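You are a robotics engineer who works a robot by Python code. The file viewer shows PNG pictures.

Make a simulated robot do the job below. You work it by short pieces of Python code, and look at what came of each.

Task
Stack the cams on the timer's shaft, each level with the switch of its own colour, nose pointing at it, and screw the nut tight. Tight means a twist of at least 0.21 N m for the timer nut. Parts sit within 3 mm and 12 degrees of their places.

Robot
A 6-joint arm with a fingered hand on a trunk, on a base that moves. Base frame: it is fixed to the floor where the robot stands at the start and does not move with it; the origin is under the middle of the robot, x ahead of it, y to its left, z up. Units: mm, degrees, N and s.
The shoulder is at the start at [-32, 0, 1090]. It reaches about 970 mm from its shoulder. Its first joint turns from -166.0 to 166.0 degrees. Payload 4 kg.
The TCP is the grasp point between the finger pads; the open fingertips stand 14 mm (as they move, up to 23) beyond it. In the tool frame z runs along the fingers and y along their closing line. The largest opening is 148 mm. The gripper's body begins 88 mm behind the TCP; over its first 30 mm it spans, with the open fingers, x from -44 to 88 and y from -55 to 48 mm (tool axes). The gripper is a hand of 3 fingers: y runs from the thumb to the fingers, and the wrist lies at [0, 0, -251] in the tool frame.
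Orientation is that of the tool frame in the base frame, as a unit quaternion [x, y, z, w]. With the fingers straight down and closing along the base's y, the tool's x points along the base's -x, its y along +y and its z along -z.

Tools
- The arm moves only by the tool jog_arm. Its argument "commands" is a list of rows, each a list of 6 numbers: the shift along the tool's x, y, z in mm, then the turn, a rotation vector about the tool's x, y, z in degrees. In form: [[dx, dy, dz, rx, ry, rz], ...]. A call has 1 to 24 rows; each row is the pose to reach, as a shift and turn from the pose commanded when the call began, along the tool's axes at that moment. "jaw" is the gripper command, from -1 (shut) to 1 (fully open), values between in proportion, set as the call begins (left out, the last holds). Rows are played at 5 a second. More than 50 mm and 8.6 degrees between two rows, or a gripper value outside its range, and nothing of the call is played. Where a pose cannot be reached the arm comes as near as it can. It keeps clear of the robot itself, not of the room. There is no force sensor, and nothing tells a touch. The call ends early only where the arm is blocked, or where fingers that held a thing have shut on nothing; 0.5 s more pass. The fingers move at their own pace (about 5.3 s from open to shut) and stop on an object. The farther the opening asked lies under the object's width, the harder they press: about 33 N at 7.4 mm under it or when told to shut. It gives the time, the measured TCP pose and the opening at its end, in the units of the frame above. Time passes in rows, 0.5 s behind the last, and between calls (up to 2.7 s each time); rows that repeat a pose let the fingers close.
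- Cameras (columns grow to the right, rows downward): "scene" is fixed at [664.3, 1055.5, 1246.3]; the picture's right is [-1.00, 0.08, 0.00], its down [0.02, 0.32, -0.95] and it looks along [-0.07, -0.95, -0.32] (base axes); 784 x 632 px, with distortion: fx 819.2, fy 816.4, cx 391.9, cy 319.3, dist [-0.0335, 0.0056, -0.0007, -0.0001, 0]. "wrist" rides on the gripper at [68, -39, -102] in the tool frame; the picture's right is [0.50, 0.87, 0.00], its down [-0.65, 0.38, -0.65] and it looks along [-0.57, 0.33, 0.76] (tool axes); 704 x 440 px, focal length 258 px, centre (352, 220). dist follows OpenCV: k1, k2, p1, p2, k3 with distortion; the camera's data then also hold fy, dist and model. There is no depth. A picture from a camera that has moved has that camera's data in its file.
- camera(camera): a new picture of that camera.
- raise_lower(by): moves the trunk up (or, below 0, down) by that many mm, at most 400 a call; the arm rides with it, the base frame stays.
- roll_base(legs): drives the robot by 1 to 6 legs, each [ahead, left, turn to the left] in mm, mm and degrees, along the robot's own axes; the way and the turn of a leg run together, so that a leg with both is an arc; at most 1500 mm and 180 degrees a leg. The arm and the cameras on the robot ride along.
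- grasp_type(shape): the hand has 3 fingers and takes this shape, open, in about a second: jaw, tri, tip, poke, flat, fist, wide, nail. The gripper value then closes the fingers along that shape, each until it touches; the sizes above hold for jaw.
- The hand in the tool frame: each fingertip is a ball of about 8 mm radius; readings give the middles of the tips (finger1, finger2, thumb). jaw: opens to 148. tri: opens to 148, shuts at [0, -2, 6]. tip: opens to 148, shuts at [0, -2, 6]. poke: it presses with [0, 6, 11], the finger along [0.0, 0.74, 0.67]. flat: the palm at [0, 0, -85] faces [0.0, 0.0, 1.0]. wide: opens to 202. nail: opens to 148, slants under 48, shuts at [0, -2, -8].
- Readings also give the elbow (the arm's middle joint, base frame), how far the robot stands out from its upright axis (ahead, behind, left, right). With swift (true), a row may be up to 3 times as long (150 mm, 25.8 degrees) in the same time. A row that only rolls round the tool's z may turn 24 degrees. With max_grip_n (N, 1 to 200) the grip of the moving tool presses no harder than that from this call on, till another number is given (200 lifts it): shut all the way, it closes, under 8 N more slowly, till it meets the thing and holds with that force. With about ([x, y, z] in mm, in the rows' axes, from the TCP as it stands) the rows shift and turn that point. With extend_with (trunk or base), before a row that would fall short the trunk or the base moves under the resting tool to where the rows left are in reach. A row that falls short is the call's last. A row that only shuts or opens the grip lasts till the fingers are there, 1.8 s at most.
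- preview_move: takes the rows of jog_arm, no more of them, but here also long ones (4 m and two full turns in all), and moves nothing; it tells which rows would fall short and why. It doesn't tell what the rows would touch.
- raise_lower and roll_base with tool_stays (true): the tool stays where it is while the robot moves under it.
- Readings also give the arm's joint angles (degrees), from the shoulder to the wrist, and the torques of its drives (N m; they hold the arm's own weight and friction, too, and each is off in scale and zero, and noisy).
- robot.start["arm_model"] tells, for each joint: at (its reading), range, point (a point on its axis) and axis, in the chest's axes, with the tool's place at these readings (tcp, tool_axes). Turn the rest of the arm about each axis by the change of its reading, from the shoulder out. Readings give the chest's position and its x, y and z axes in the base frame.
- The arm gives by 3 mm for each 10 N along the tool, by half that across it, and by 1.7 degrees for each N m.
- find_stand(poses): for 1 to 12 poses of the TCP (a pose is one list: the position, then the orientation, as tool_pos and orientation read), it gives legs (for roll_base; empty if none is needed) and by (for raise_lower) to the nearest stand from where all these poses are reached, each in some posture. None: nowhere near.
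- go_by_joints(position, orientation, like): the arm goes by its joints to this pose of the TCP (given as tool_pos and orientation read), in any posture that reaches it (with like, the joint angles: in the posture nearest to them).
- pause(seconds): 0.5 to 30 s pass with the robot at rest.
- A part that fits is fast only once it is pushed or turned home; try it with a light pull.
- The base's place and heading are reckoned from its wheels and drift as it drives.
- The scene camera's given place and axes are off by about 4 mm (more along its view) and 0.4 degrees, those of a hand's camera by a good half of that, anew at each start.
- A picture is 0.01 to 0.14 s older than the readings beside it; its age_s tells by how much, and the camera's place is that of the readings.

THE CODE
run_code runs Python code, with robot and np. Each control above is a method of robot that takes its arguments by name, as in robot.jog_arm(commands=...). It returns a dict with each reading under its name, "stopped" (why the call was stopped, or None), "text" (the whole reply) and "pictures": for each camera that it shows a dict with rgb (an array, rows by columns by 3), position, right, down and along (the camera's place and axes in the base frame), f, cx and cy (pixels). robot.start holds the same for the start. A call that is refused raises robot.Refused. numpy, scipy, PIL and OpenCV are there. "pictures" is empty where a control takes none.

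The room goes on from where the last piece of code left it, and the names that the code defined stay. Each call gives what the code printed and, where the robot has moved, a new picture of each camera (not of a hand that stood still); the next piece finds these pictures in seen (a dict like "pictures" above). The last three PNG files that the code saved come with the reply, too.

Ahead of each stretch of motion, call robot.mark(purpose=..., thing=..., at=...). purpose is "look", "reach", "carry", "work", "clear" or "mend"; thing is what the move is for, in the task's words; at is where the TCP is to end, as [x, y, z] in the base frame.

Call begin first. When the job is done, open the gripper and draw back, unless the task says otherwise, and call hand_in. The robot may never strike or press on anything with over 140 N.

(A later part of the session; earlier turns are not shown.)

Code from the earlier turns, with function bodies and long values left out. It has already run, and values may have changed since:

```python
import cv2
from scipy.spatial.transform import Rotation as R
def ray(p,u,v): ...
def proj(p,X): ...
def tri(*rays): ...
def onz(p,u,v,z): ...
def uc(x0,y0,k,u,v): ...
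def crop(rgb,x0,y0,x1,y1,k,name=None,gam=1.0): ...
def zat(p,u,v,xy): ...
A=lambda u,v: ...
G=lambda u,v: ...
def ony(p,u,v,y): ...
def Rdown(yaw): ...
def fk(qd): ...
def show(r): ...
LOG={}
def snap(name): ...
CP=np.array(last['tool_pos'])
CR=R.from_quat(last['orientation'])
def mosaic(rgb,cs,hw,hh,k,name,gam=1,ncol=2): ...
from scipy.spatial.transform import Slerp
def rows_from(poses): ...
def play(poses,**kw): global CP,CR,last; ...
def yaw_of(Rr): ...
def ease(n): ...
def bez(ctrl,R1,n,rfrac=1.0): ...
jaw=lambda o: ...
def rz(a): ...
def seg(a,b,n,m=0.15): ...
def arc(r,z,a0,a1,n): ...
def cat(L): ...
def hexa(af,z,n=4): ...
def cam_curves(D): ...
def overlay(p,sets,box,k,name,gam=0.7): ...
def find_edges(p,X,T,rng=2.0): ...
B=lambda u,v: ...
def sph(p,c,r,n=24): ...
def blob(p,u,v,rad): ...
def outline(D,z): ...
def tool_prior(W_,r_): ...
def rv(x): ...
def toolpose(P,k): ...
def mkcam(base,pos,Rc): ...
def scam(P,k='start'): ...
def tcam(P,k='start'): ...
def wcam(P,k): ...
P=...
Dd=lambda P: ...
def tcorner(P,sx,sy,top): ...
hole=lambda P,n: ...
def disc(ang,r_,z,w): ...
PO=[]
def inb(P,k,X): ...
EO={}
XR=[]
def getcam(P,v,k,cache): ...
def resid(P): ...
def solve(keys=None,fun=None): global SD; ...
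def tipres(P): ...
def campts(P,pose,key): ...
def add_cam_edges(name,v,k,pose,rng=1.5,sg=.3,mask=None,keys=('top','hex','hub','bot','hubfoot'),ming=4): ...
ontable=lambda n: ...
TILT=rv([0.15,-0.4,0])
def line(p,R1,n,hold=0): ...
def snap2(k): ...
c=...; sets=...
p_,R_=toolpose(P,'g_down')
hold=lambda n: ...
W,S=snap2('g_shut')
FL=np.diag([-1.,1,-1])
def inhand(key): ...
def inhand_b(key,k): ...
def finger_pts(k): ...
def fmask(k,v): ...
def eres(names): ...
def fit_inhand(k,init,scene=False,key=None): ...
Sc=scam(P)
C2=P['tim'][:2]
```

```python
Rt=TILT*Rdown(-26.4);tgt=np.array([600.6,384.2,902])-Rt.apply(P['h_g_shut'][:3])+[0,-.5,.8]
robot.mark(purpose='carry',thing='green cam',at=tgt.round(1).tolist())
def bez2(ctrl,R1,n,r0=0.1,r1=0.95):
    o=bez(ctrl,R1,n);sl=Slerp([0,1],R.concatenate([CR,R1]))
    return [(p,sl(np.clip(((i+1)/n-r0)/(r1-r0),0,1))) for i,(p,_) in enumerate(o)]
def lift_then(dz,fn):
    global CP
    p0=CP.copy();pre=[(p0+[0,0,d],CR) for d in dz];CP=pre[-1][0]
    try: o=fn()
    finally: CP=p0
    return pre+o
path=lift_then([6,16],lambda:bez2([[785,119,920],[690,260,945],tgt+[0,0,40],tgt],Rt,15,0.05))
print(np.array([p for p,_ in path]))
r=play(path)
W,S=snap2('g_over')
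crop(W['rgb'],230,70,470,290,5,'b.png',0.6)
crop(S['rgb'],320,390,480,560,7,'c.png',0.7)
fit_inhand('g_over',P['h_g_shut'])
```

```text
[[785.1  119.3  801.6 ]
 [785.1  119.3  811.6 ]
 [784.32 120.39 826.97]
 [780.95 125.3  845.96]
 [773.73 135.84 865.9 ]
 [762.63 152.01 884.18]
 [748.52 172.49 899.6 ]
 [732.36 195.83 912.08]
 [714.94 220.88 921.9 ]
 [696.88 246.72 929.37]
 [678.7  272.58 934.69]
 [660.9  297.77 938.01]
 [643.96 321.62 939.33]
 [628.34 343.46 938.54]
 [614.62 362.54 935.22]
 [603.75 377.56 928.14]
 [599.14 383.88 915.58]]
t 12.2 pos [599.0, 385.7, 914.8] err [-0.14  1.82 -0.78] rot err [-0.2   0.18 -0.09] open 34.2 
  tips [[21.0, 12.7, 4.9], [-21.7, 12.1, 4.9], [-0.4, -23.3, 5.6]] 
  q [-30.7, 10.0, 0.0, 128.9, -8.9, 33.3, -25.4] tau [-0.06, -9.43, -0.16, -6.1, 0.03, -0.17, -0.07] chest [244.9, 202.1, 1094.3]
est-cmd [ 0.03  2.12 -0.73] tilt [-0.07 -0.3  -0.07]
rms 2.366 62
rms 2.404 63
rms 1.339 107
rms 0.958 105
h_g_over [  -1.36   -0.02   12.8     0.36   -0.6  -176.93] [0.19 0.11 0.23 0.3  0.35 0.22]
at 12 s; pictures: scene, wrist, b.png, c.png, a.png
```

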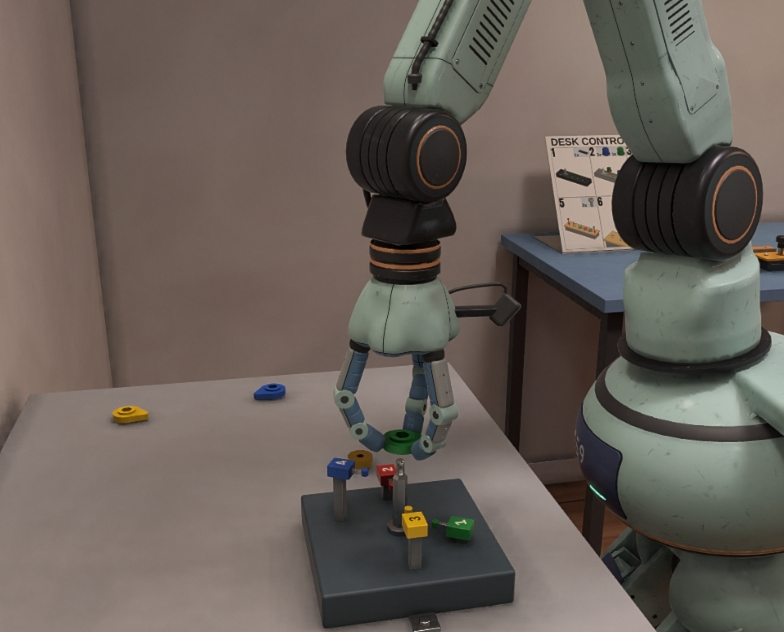

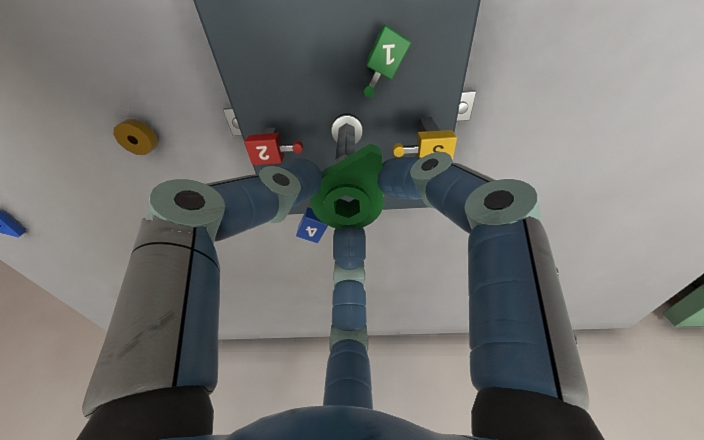

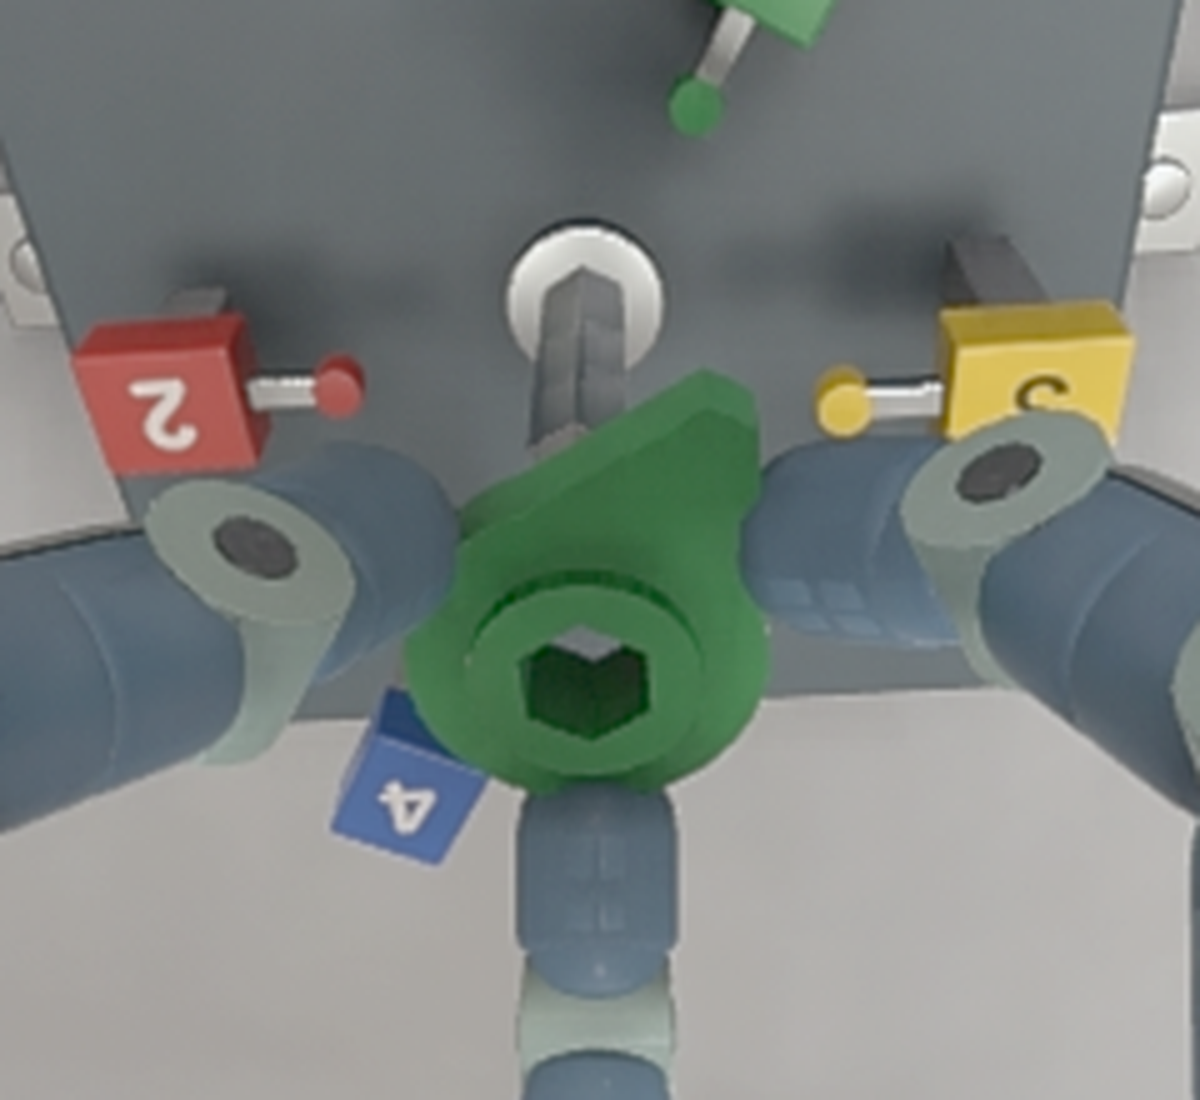

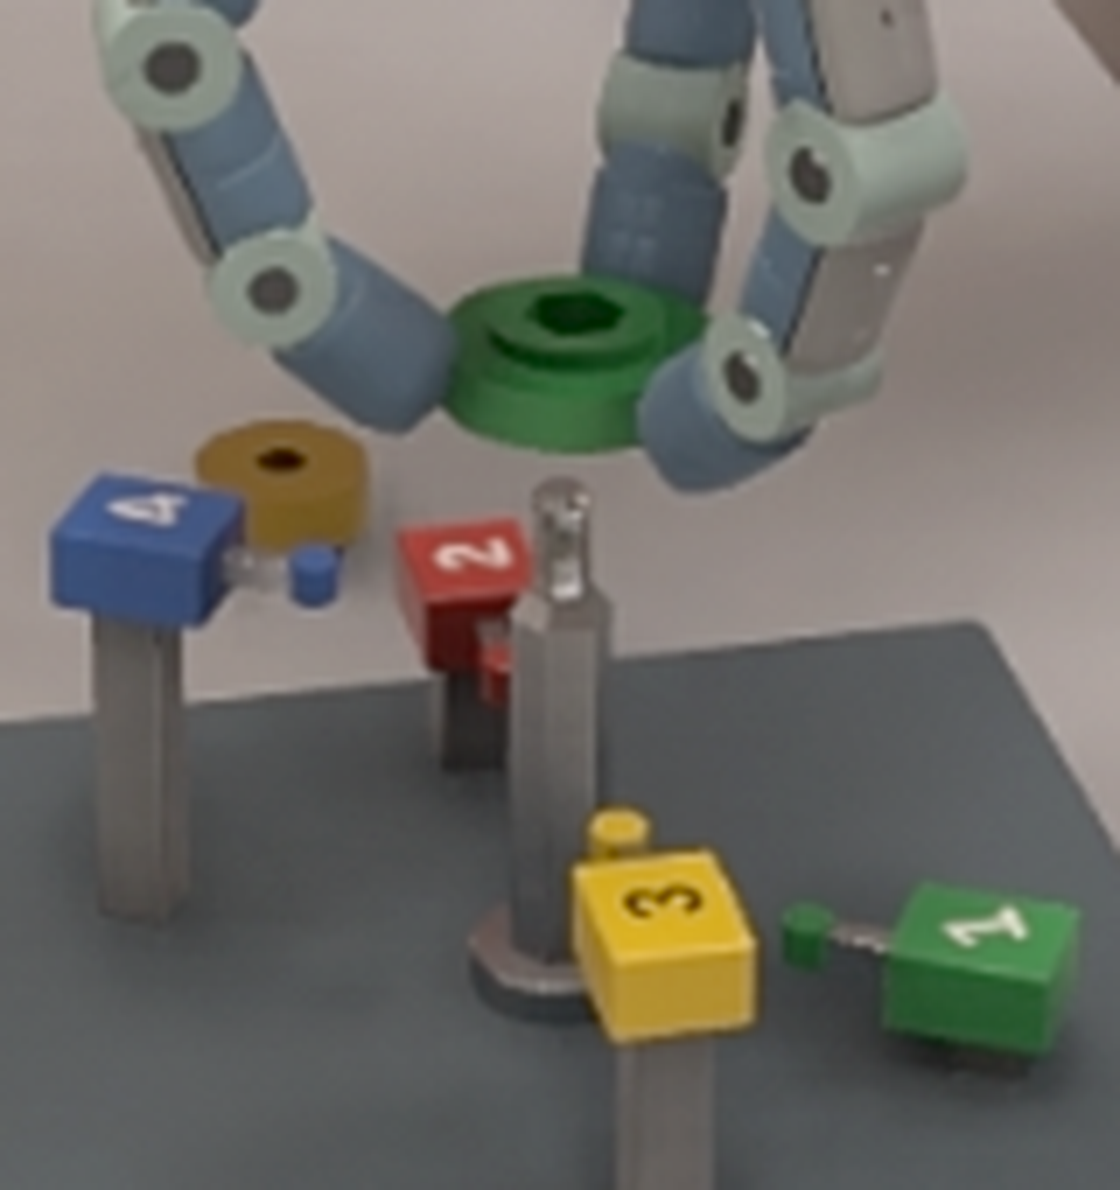

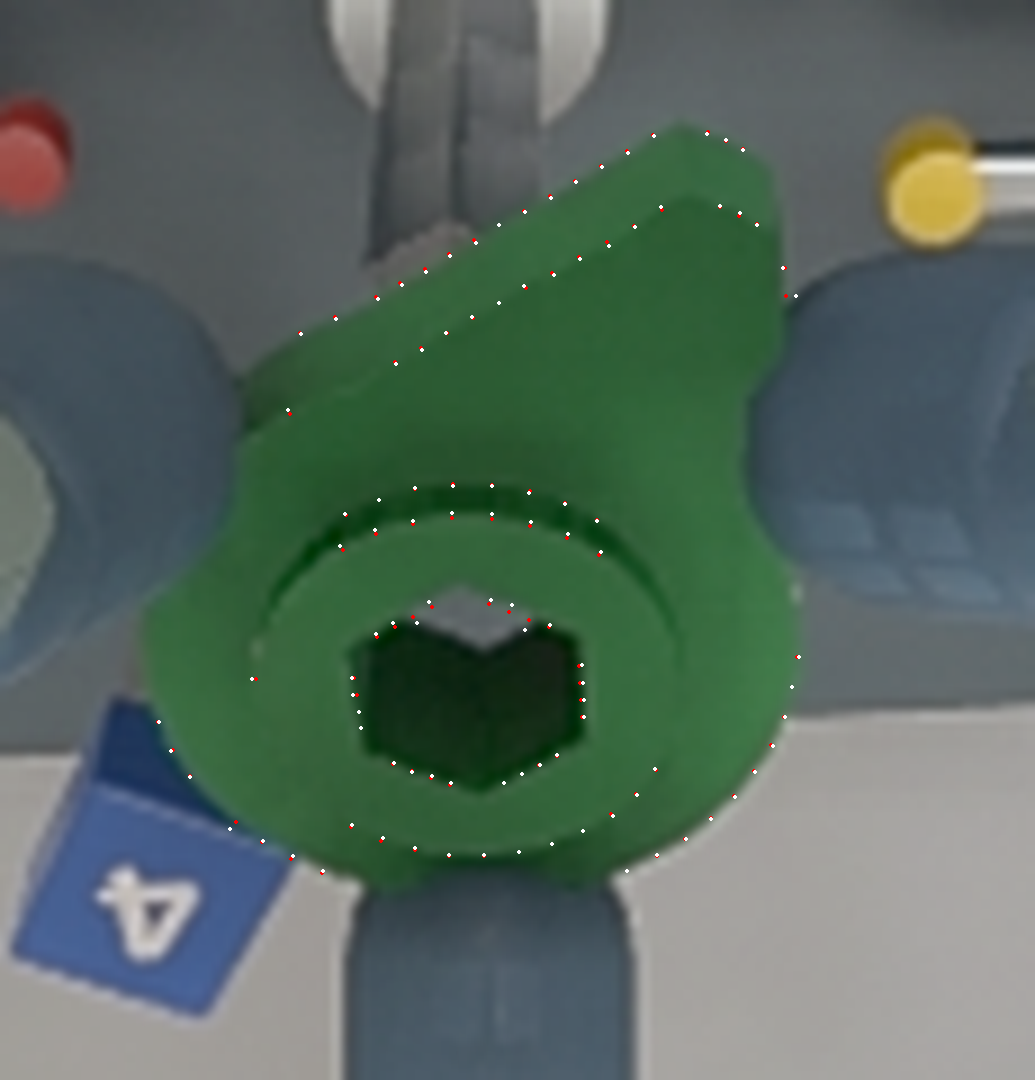

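```python
# sh: dx,dy from the plate centre, hex AF, collar r, collar top z, hex top z, stud r ; sw: r0,r1,half width,top z of 1,pitch,roller dist,roller r,roller top z of 1
P['sh']=np.array([0,0,12,12,818,870.5,4.]);P['sw']=np.array([47.5,68.5,9.5,832,14,34.3,3.8,829.,47.5,68.5,9.5])
SWA=dict(g=150,r=-90,y=90,b=-30)
def tim_curves(P,key,campos=None):
    t=P['tim'];sh=P['sh'];sw=P['sw'];o=np.array([t[0]+sh[0],t[1]+sh[1],0]);M=rz(t[2])
    if key=='collar': X,T=arc(sh[3],sh[4],0,352,45)
    elif key=='plate':
        z=P['zt'][0]+t[4];h=t[3];V=[[h,h,z],[-h,h,z],[-h,-h,z],[h,-h,z],[h,h,z]];X,T=cat([seg(V[i],V[i+1],14,.04) for i in range(4)]);o=np.array([t[0],t[1],0])
    elif key[:3]=='hex':
        a=np.radians(float(key[3:]));rr=sh[2]/np.sqrt(3);X,T=seg([rr*np.cos(a),rr*np.sin(a),818],[rr*np.cos(a),rr*np.sin(a),870],24,.04)
    elif key=='stud':
        d=M.T@(np.array([664,1055,0])-o);d/=np.linalg.norm(d);e=np.array([-d[1],d[0],0])*sh[6];X,T=cat([seg(q*e+[0,0,875],q*e+[0,0,884],6,0) for q in(1,-1)])
    else:
        i='gryb'.index(key[-1]);M=M@rz(SWA[key[-1]])
        if key[:3]=='box':
            z=sw[3]+i*sw[4];a,b,h=sw[:3] if i in(1,2) else sw[8:11];V=[[a,h,z],[a,-h,z],[b,-h,z],[b,h,z],[a,h,z]];X,T=cat([seg(V[j],V[j+1],5,.2) for j in range(4)])
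        else: X,T=arc(sw[6],sw[7]+i*sw[4],0,330,12);X=X+[sw[5],0,0]
    return o+X@M.T,T@M.T
Bo=lambda u,v:uc(230,70,5,u,v)
shc=lambda P,z:np.array([P['tim'][0]+P['sh'][0],P['tim'][1]+P['sh'][1],z])
rol=lambda P,n:shc(P,P['sw'][7]+'gryb'.index(n)*P['sw'][4])+rz(P['tim'][2]+SWA[n])@[P['sw'][5],0,0]
PO+=[('W','g_over',lambda P:shc(P,P['sh'][4]),Bo(585,301),.5),('S','start',lambda P:shc(P,P['sh'][4]),A(637,640),.7),('S','start',lambda P:shc(P,P['sh'][5]),A(642,250),.5)]
for n,uv in dict(g=(695,110),r=(337,394),y=(843,409)).items(): PO.append(('W','g_over',lambda P,n=n:rol(P,n),Bo(*uv),.4))
for n,uv in dict(b=(360,198),y=(707,502),g=(922,610)).items(): PO.append(('S','start',lambda P,n=n:rol(P,n),A(*uv),.4))
PO.append(('W','g_over',lambda P:hole(P,'nut'),blob(W,133,139,9)[0],.4))
def held_hole(P,k): o,M=inhand_b('h_'+k,k)(P);return o+M[:,2]*P['D'][5]
PO.append(('S','g_over',lambda P:held_hole(P,'g_over'),uc(320,390,7,575,314),.3))
XR.append(lambda P:np.r_[(P['sh']-[0,0,12,12,818,870.5,4])/[.5,.5,1,1,3,3,.5],(P['sw']-[47.5,68.5,9.5,832,14,34.3,3.8,829,47.5,68.5,9.5])/3])
allk=lambda:[k for k in P if k not in('h_g_shut','T_g_shut')]
solve(allk())
keysT=['collar','plate','stud']+['hex%d'%a for a in range(0,360,60)]+['box'+n for n in 'gryb']+['rol'+n for n in 'gryb']
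c=wcam(P,'g_over');overlay(c,[(proj(c,tim_curves(P,k)[0]),'red' if k!='boxr' else 'white') for k in keysT],(190,0,490,250),5,'a.png')
c=scam(P,'start');overlay(c,[(proj(c,tim_curves(P,k)[0]),'red' if k!='boxr' else 'white') for k in keysT],(295,445,520,605),6,'b.png')
for k in ['sc','wm','zt','D','tim','sh','sw','nut','T_g_over','h_g_over']: print(k,P[k],SD[k])
```

```text
rms 0.567 1008
sc [ 0.36 -3.5  -2.22 -0.23  0.12 -0.26] [1.58 1.51 1.24 0.05 0.04 0.09]
wm [-0.99  2.61  4.65 -0.21 -0.1   0.08] [0.2  0.19 0.31 0.08 0.07 0.07]
zt [781.41] [0.44]
D [18.   29.48  2.61 45.97  8.21 11.37 11.48 12.08] [0.04 0.08 0.05 0.72 0.11 0.12 0.04 0.05]
tim [601.07 383.99   7.38  84.12  31.04] [0.57 0.65 0.13 0.22 0.37]
sh [  0.15  -0.18  12.    12.   817.72 870.41   4.  ] [0.24 0.43 1.   1.   0.85 0.69 0.5 ]
sw [ 47.5   68.5    9.5  832.    14.05  34.22   3.8  829.24  47.5   68.5
   9.5 ] [3.   3.   3.   3.   0.19 0.16 3.   0.62 3.   3.   3.  ]
nut [630.32 195.77  13.02] [0.47 0.62 0.37]
T_g_over [-0.42  0.05  0.07 -0.08 -0.02 -0.02] [0.55 0.58 0.48 0.12 0.13 0.11]
h_g_over [  -1.3    -0.07   12.72    0.26   -0.53 -176.95] [0.2  0.12 0.25 0.32 0.36 0.24]
at 12 s; pictures: a.png, b.png
```

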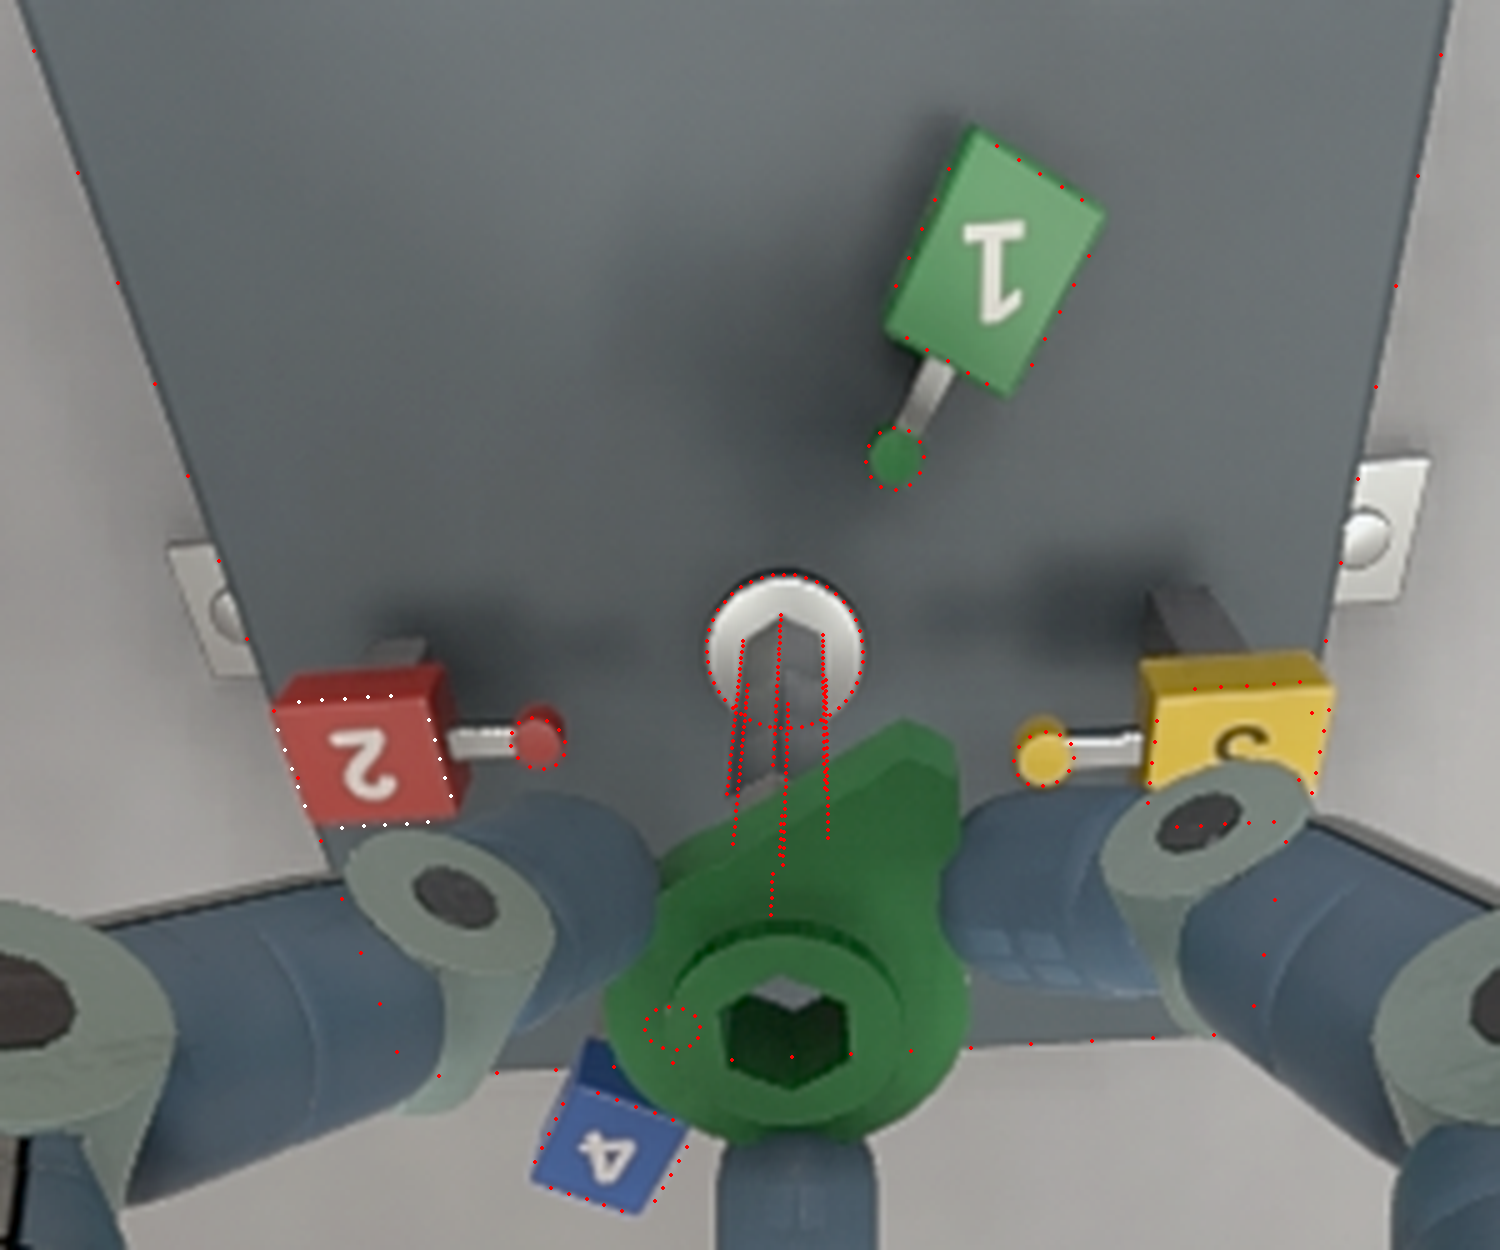

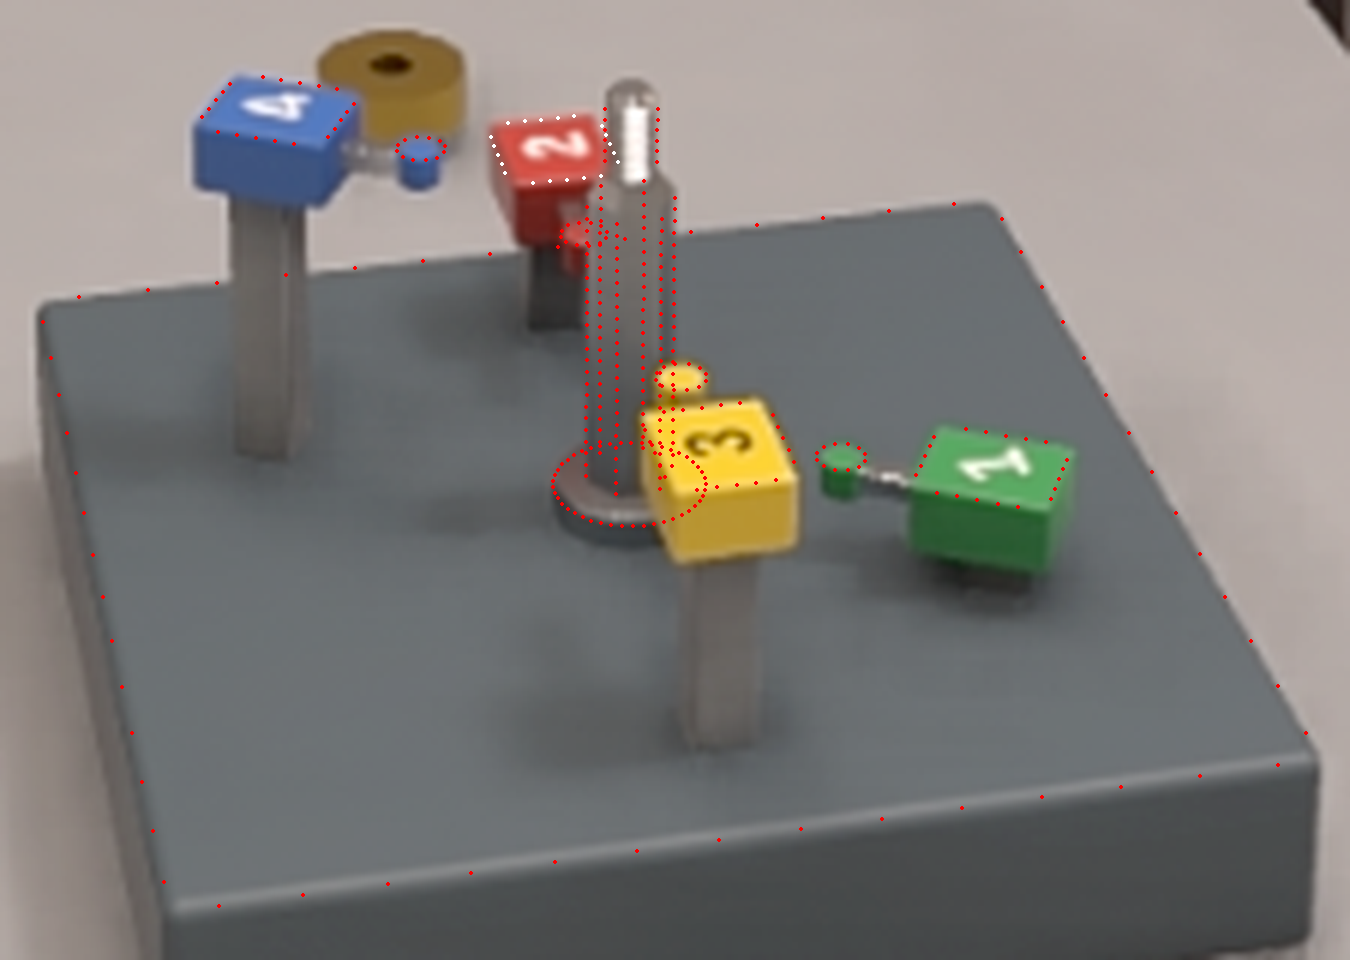

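```python
def held_mask(k,key=None):
    def m(c,X):
        if 'h_'+k not in P: return np.ones(len(X),bool)
        o,M=inhand_b('h_'+k,k)(P);Dv=Dd(P);Q=np.vstack([outline(Dv,-1)[0],outline(Dv,Dv['t'])[0]])@M.T+o
        hull=cv2.convexHull(proj(c,Q).astype(np.float32))
        return np.array([cv2.pointPolygonTest(hull,(float(u),float(v)),True)<-3 for u,v in proj(c,X)])
    return m
def add_tim_edges(name,v,k,keys,rng=1.2,sg=.3,extra=None):
    c=dict(S=scam,W=wcam)[v](P,k);sets=[];hh,ww=c['rgb'].shape[:2]
    for key in keys:
        X,T=tim_curves(P,key);uv,n,g=find_edges(c,X,T,rng);ok=(g>5)&(uv[:,0]>3)&(uv[:,1]>3)&(uv[:,0]<ww-4)&(uv[:,1]<hh-4)
        ok&=fmask(k,v)(key,X,uv)&held_mask(k)(c,X)
        if extra: ok&=extra(key,X,uv)
        EO.pop(name+key,None)
        if ok.any():
            EO[name+key]=(v,k,lambda P,key=key,ok=ok:tim_curves(P,key)[0][ok],uv[ok],n[ok],sg*(2 if key[:3] in('box','pla') else 1));sets+=[(proj(c,X[ok]),'red'),(uv[ok],'white')]
    return c,sets
def exS(key,X,uv):
    if key=='plate': return (rz(-P['tim'][2])@(X-shc(P,0)).T)[0]<-80
    if key=='collar': return (uv[:,0]<392)|((uv[:,1]>529)&(uv[:,0]<401))
    if key=='hex0': return (X[:,2]<850)
    if key=='hex180': return X[:,2]>862
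    if key=='stud': return X[:,2]>881
    if key=='boxr': return uv[:,0]<393
    return np.ones(len(X),bool)
bx=['box'+n for n in 'gryb']
def rel(k,pr=True):
    o,M=inhand_b('h_'+k,k)(P);b=o-3*M[:,2];d=b-shc(P,0);ang=np.degrees(np.arctan2(M[1,0],M[0,0]))-P['tim'][2]
    p_,R_=toolpose(P,k)
    if pr: print('cam bottom rel shaft',d,'nose',round(ang,2),'axis tilt',np.degrees(M[:2,2]),'| tool-cmd',p_-LOG[k]['cmd'][0],'tool tilt',np.degrees(-R_.apply([0,0,1])[:2]))
    return d,ang,M
rel('g_over')
for it in range(2):
    cS,sS=add_tim_edges('timS','S','start',['collar','stud','hex0','hex180','rolg','roly','rolb']+bx,extra=exS)
    cW,sW=add_tim_edges('timW_g_over','W','g_over',['collar','plate','hex120','hex240','rolr','roly']+bx)
    c3,s3=add_cam_edges('h_g_overS','S','g_over',inhand_b('h_g_over','g_over'),rng=1.2,mask=fmask('g_over','S'),keys=('top','hex','bot'))
    solve(allk());rel('g_over')
for k in ['sc','wm','zt','D','tim','sh','sw','nut','T_g_over','h_g_over']: print(k,P[k],SD[k])
overlay(cW,sW,(230,10,480,250),5,'a.png');overlay(c3,sS+s3,(320,415,480,550),8,'b.png')
```

```text
cam bottom rel shaft [ -1.23   1.56 899.2 ] nose 149.18 axis tilt [-0.9   0.16] | tool-cmd [-0.39  2.17 -0.67] tool tilt [-0.31  0.16]
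rms 0.639 1382
cam bottom rel shaft [ -1.37   1.58 899.25] nose 149.4 axis tilt [-0.72 -0.24] | tool-cmd [-0.37  2.21 -0.64] tool tilt [-0.26  0.16]
rms 0.628 1387
cam bottom rel shaft [ -1.38   1.57 899.29] nose 149.39 axis tilt [-0.71 -0.25] | tool-cmd [-0.37  2.2  -0.62] tool tilt [-0.27  0.16]
sc [ 0.55 -3.47 -2.49 -0.24  0.11 -0.28] [1.5  1.46 1.13 0.05 0.04 0.09]
wm [-0.99  2.63  4.75 -0.21 -0.1   0.08] [0.2  0.18 0.29 0.08 0.06 0.07]
zt [781.43] [0.43]
D [17.99 29.5   2.6  46.18  8.15 11.27 11.48 12.08] [0.04 0.08 0.05 0.71 0.1  0.11 0.04 0.04]
tim [601.12 383.96   7.34  84.24  30.97] [0.56 0.57 0.1  0.18 0.33]
sh [  0.2   -0.05  12.07  11.84 818.47 870.3    3.92] [0.19 0.13 0.07 0.04 0.47 0.66 0.19]
sw [ 47.25  68.86   8.91 831.66  14.06  34.48   3.45 829.04  47.33  68.66
   8.65] [0.17 0.19 0.1  0.47 0.06 0.08 0.04 0.47 0.15 0.17 0.1 ]
nut [630.42 195.82  12.92] [0.46 0.57 0.35]
T_g_over [-0.4   0.08  0.12 -0.09  0.02  0.05] [0.54 0.56 0.41 0.1  0.09 0.1 ]
h_g_over [  -1.22   -0.05   12.68    0.56   -0.21 -176.86] [0.16 0.1  0.21 0.24 0.28 0.23]
at 12 s; pictures: a.png, b.png
```

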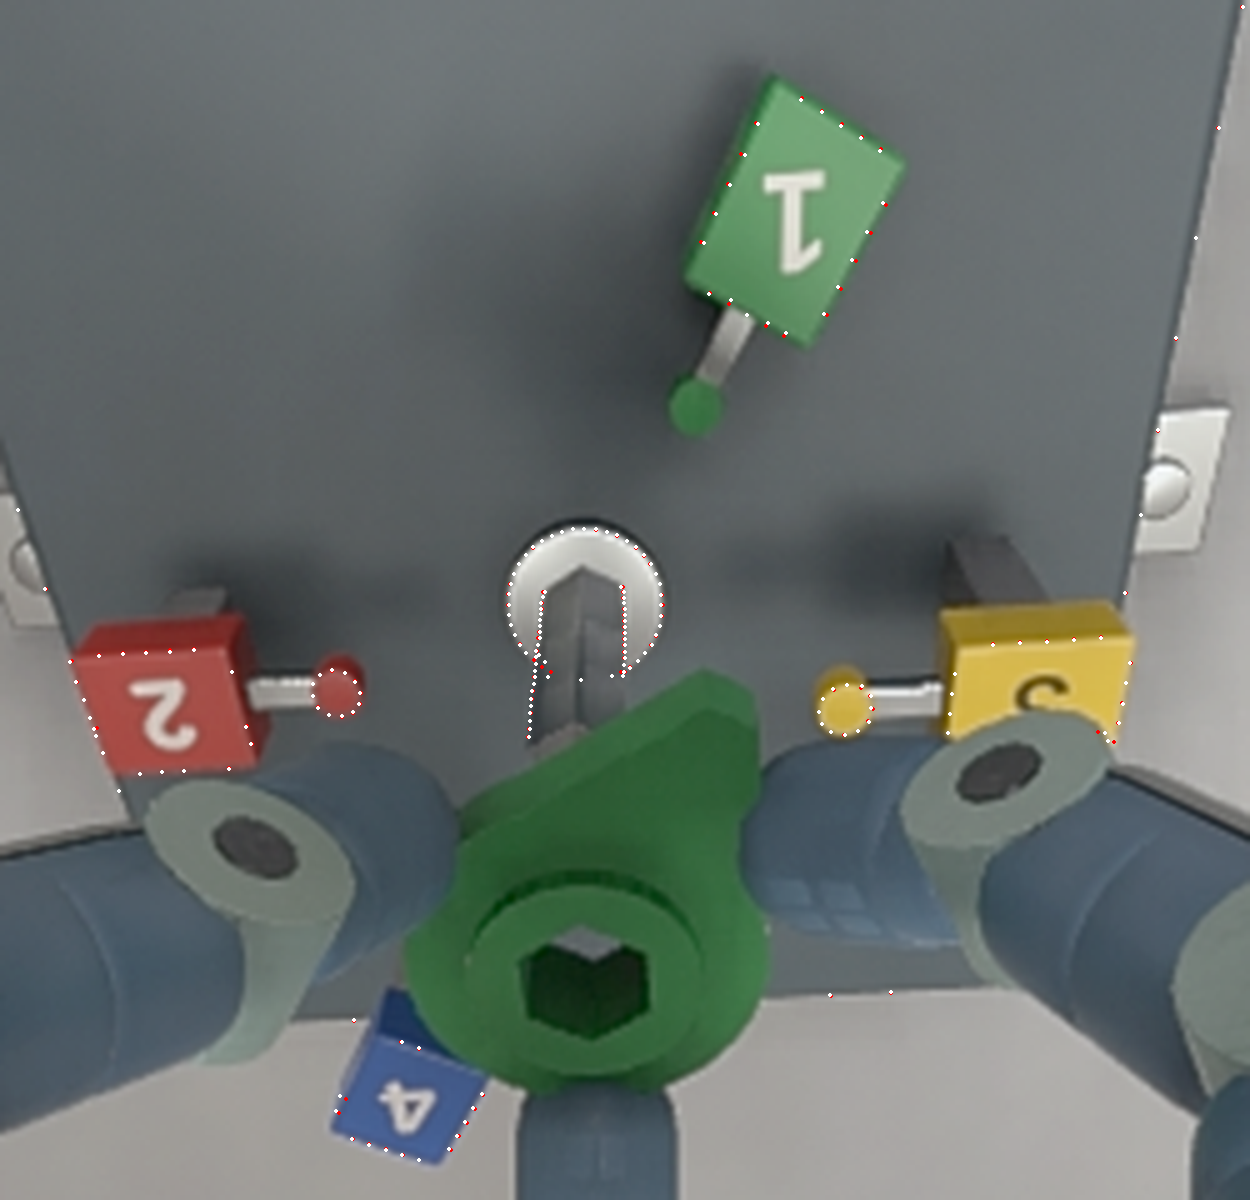

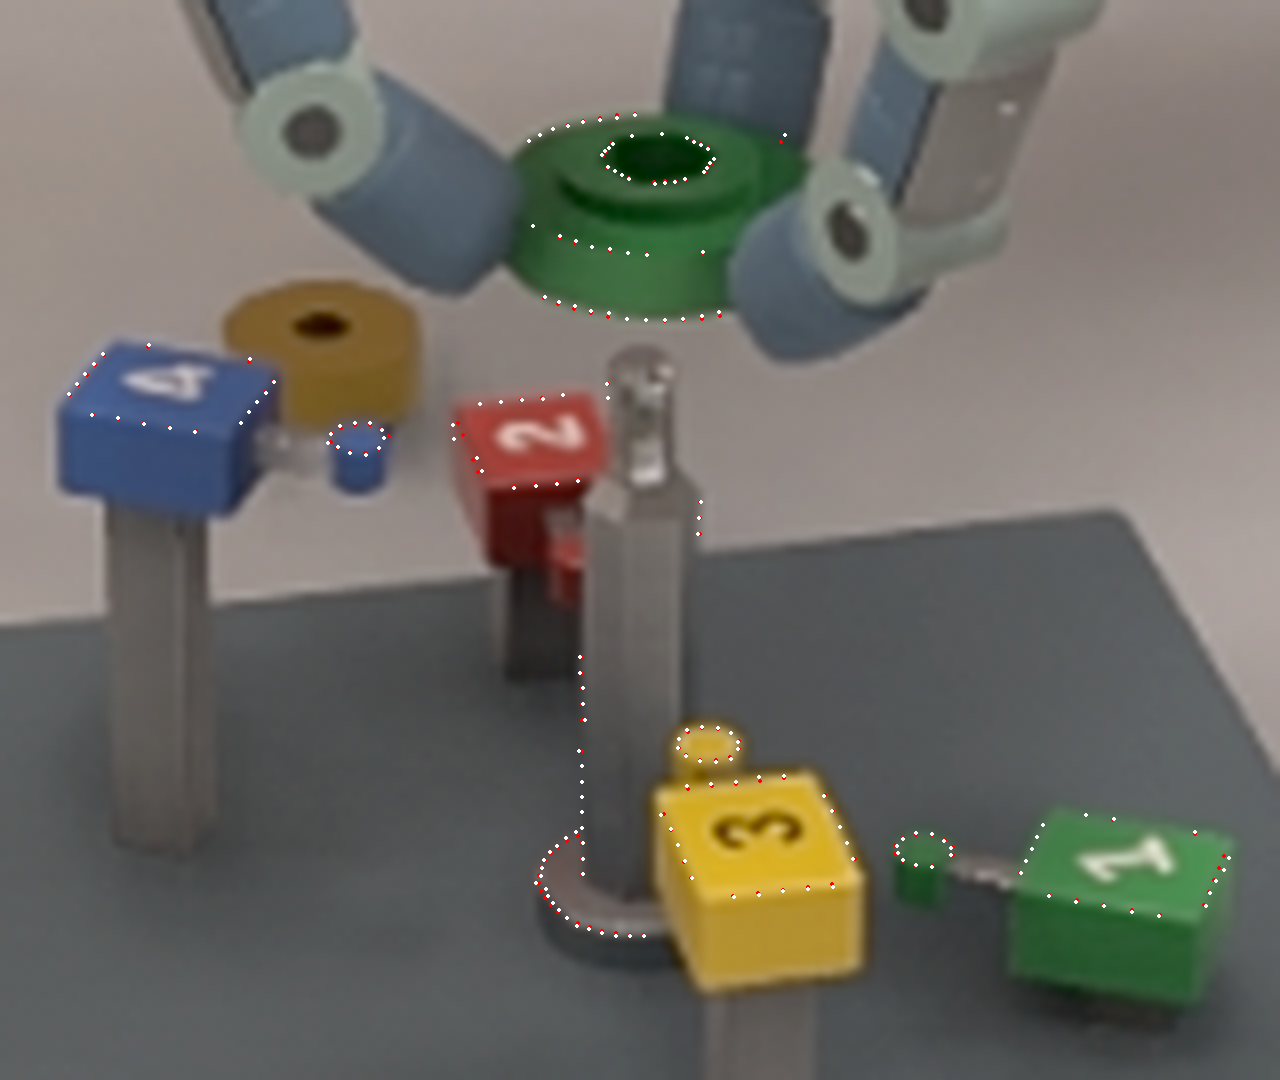

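```python
def aim(k,col,zb,gt=0.7):
    d,ang,M=rel(k,False);cp,cr=LOG[k]['cmd']
    dR=rv([0,0,(SWA[col]-ang+180)%360-180])*R.from_rotvec(gt*np.cross(M[:,2],[0,0,1]))
    hb=P['h_'+k][:3]+[0,0,3];R1=dR*cr
    return cp+cr.apply(hb)+[-d[0],-d[1],zb-d[2]]-R1.apply(hb),R1
def measure(k,init,tk=('collar','plate','rolr','roly','boxg','boxr','boxy','boxb'),extra=None):
    key='h_'+k;fit_inhand(k,init)
    for rng in (2.5,1.5,1.2):
        cW,sW=add_tim_edges('timW_'+k,'W',k,list(tk),rng=rng,extra=extra)
        c3,s3=add_cam_edges(key+'S','S',k,inhand_b(key,k),rng=min(rng,2),mask=fmask(k,'S'),keys=('top','hex','bot'))
        c,sets=add_cam_edges(key+'T','T',k,inhand(key),rng=1.3,mask=fmask(k,'T'))
        solve([key,'T_'+k],lambda Q:np.r_[eres((key+'T',key+'S','timW_'+k))(Q),Q[key][3:5]/4,Q['T_'+k]/[.8,.8,.8,.15,.15,.15]])
    print(key,P[key]);rel(k)
    overlay(cW,sW+sets,(210,20,500,260),5,'a.png');overlay(c3,s3,(320,415,480,550),8,'b.png')
p1,R1=aim('g_over','g',875)
robot.mark(purpose='carry',thing='green cam',at=p1.round(1).tolist())
z0=CP[2]
path=[(np.r_[p1[:2],z],R1) for z in (z0-3,z0-8,z0-14,z0-20,p1[2])]
r=play(path)
W,S=snap2('g_o2');measure('g_o2',P['h_g_over'])
```

```text
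t 13.5 pos [600.9, 384.3, 889.6] err [ 0.25  1.96 -1.7 ] rot err [-0.04  0.15 -0.09] open 34.2 
  tips [[21.0, 12.7, 4.9], [-21.7, 12.1, 4.9], [-0.4, -23.3, 5.6]] 
  q [-29.8, 13.6, 0.0, 129.1, -8.9, 29.9, -26.6] tau [-1.2, -9.8, 0.1, -5.38, 0.02, -0.12, -0.07] chest [244.8, 202.1, 1094.3]
est-cmd [ 0.28  2.52 -1.17] tilt [-0.02  0.28 -0.12]
rms 3.098 60
rms 2.689 60
rms 1.769 105
rms 0.94 101
h_g_o2 [  -1.39   -0.05   12.69    0.47   -1.04 -177.09] [0.19 0.11 0.22 0.31 0.37 0.22]
rms 1.595 270
rms 0.789 270
rms 0.782 271
h_g_o2 [  -1.33   -0.02   12.7     0.78   -0.7  -177.01]
cam bottom rel shaft [  0.66   0.23 875.08] nose 149.82 axis tilt [-0.71 -0.3 ] | tool-cmd [ 0.17  2.4  -0.53] tool tilt [0.27 0.1 ]
at 14 s; pictures: scene, wrist, a.png, b.png
```

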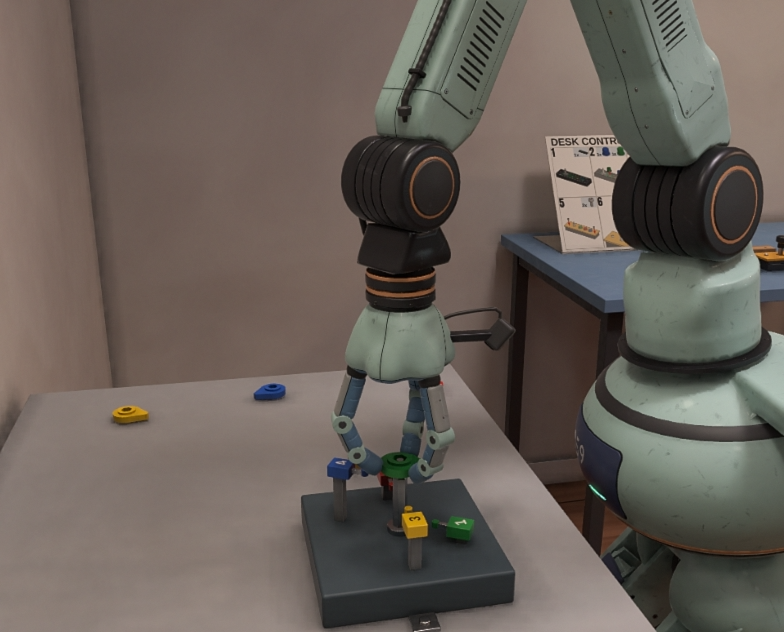

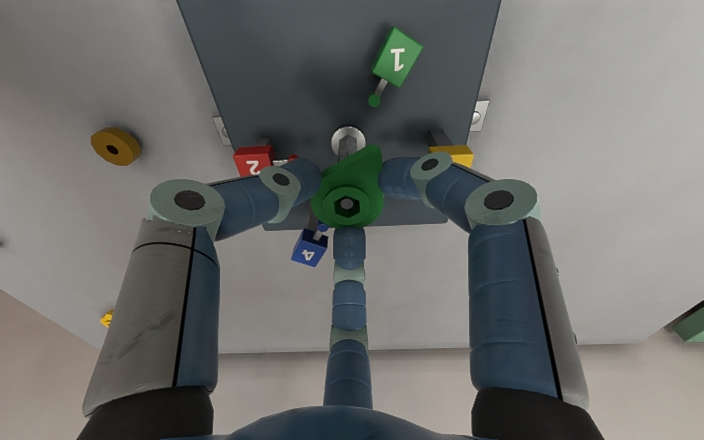

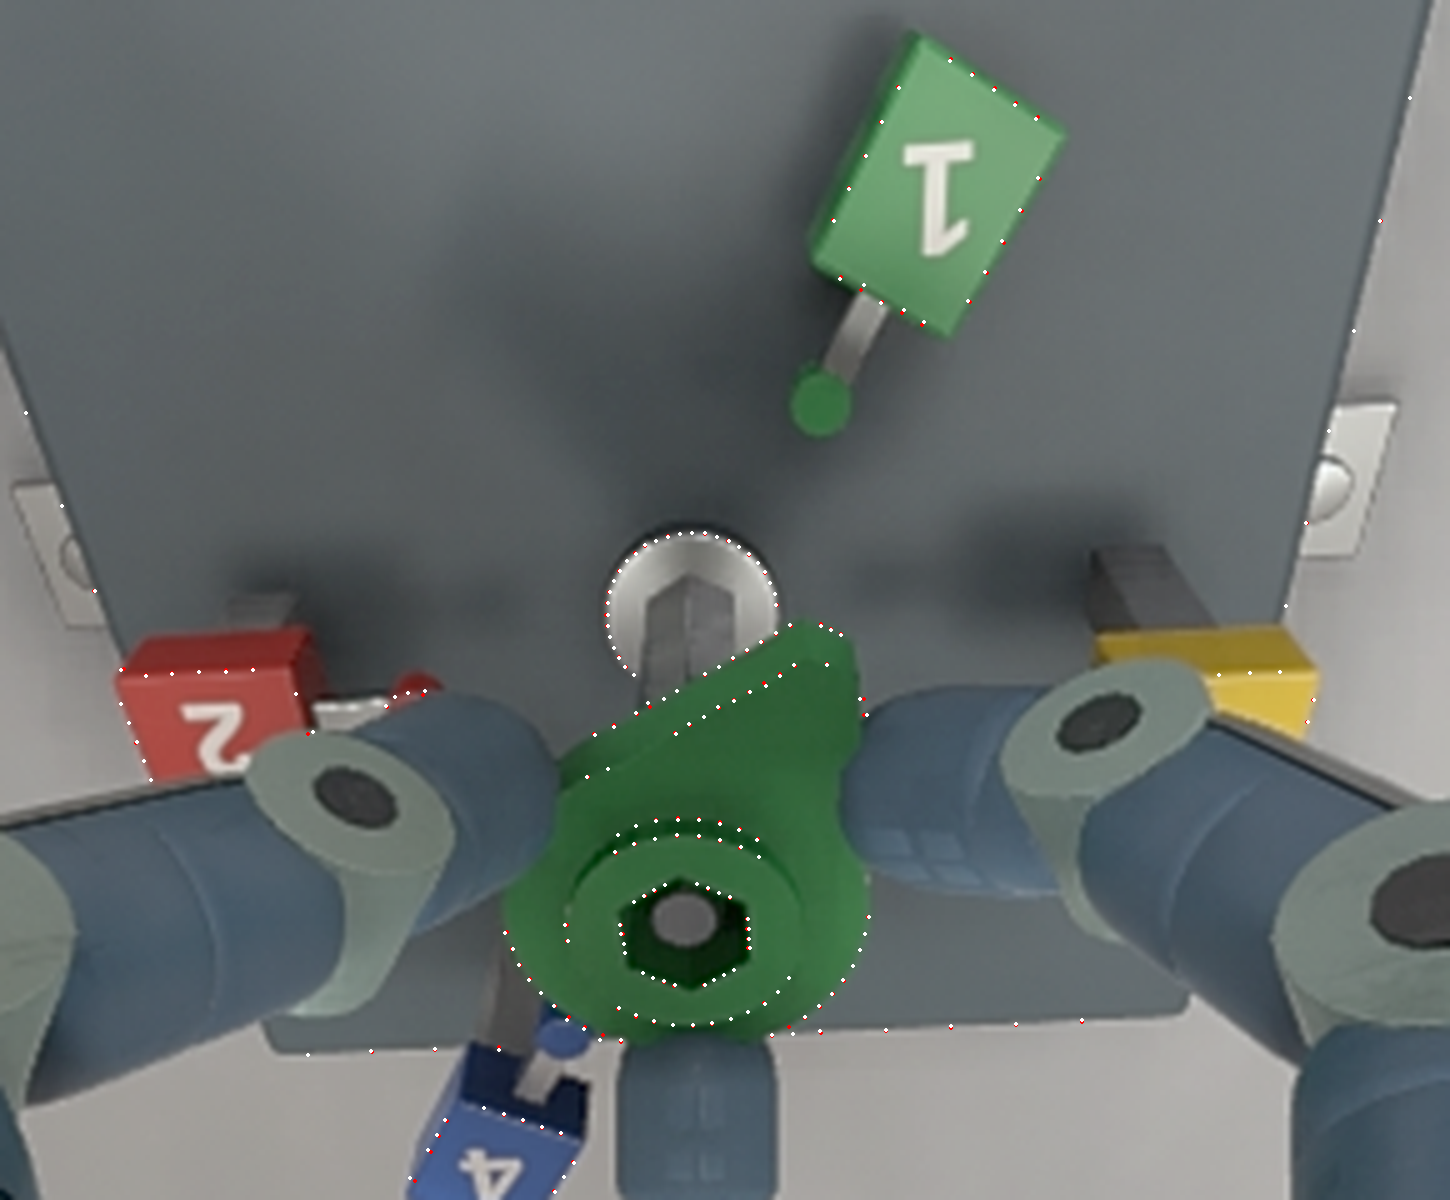

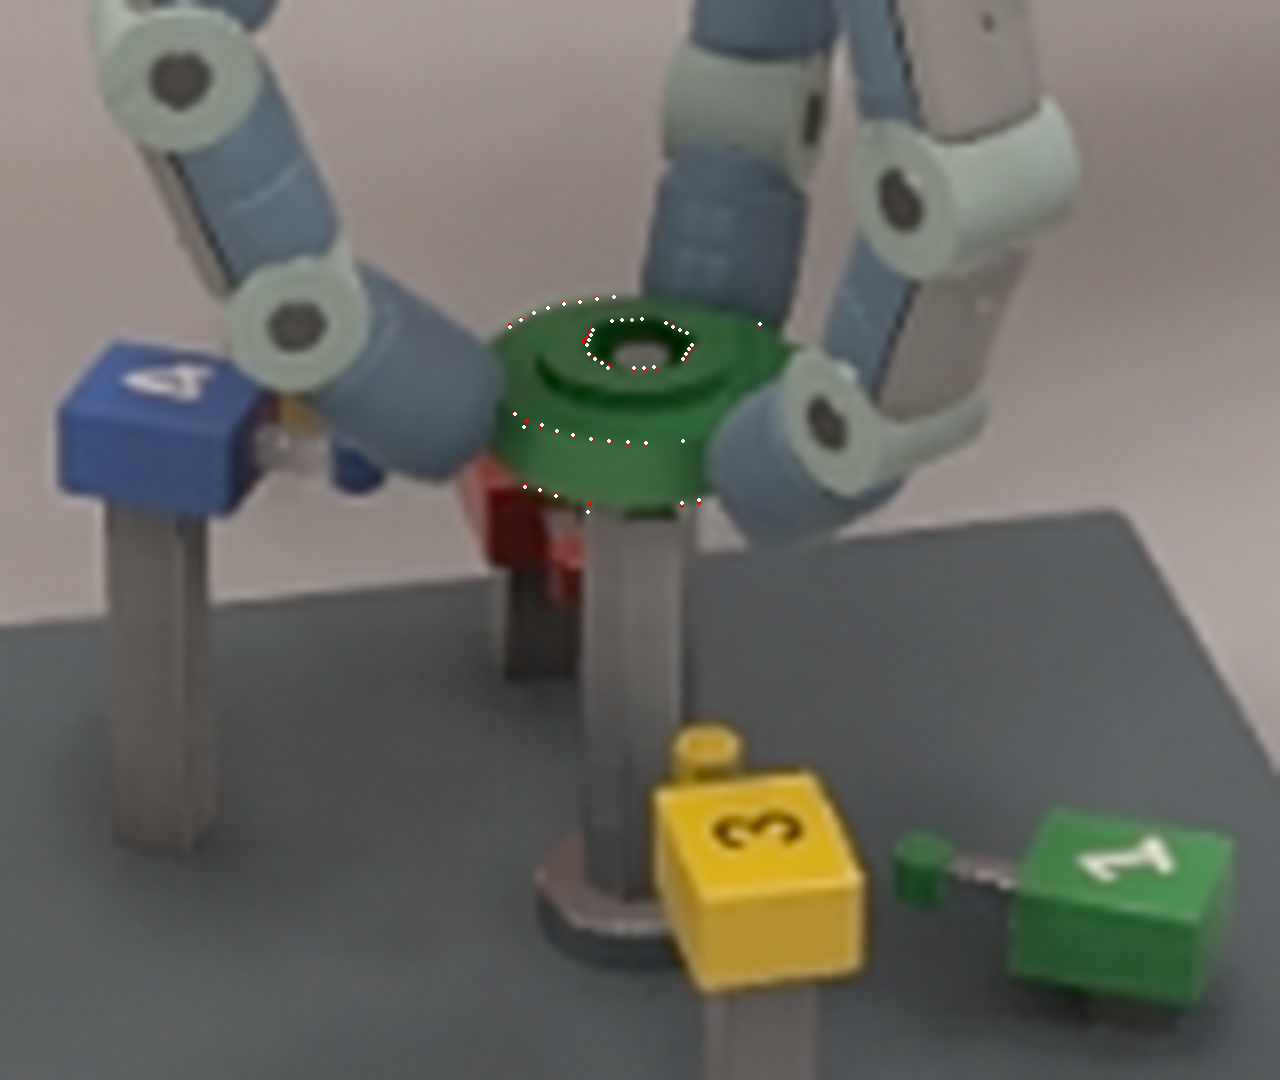

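```python
p1,R1=aim('g_o2','g',865,gt=0.1);p1[0]+=0.1
z0=CP[2]
r=play([(np.r_[p1[:2],z],R1) for z in np.linspace(z0-1,p1[2],6)])
W,S=snap2('g_o3');measure('g_o3',P['h_g_o2'],tk=('collar','plate','boxg','boxr','boxb'))
```

```text
t 15.0 pos [600.7, 383.3, 880.6] err [ 0.59  1.19 -0.63] rot err [ 0.02  0.19 -0.27] open 34.2 
  tips [[21.0, 12.7, 4.9], [-21.7, 12.1, 4.9], [-0.4, -23.3, 5.6]] 
  q [-29.6, 15.0, 0.0, 129.4, -9.2, 28.2, -26.4] tau [0.17, -9.69, -0.05, -5.38, -0.19, -0.21, -0.06] chest [244.8, 202.1, 1094.3]
est-cmd [ 0.4   1.57 -0.89] tilt [-0.    0.33 -0.25]
rms 6.318 42
rms 3.647 44
rms 1.61 85
rms 1.361 88
h_g_o3 [  -1.33   -0.2    13.05    1.13   -0.55 -176.11] [0.19 0.11 0.24 0.31 0.36 0.26]
rms 1.201 228
rms 1.042 234
rms 0.973 234
h_g_o3 [  -1.01   -0.33   12.76    1.07    0.06 -176.11]
cam bottom rel shaft [  0.08  -0.12 865.01] nose 150.72 axis tilt [-0.18 -0.97] | tool-cmd [ 0.57  2.37 -0.46] tool tilt [0.24 0.02]
at 15 s; pictures: scene, wrist, a.png, b.png
```

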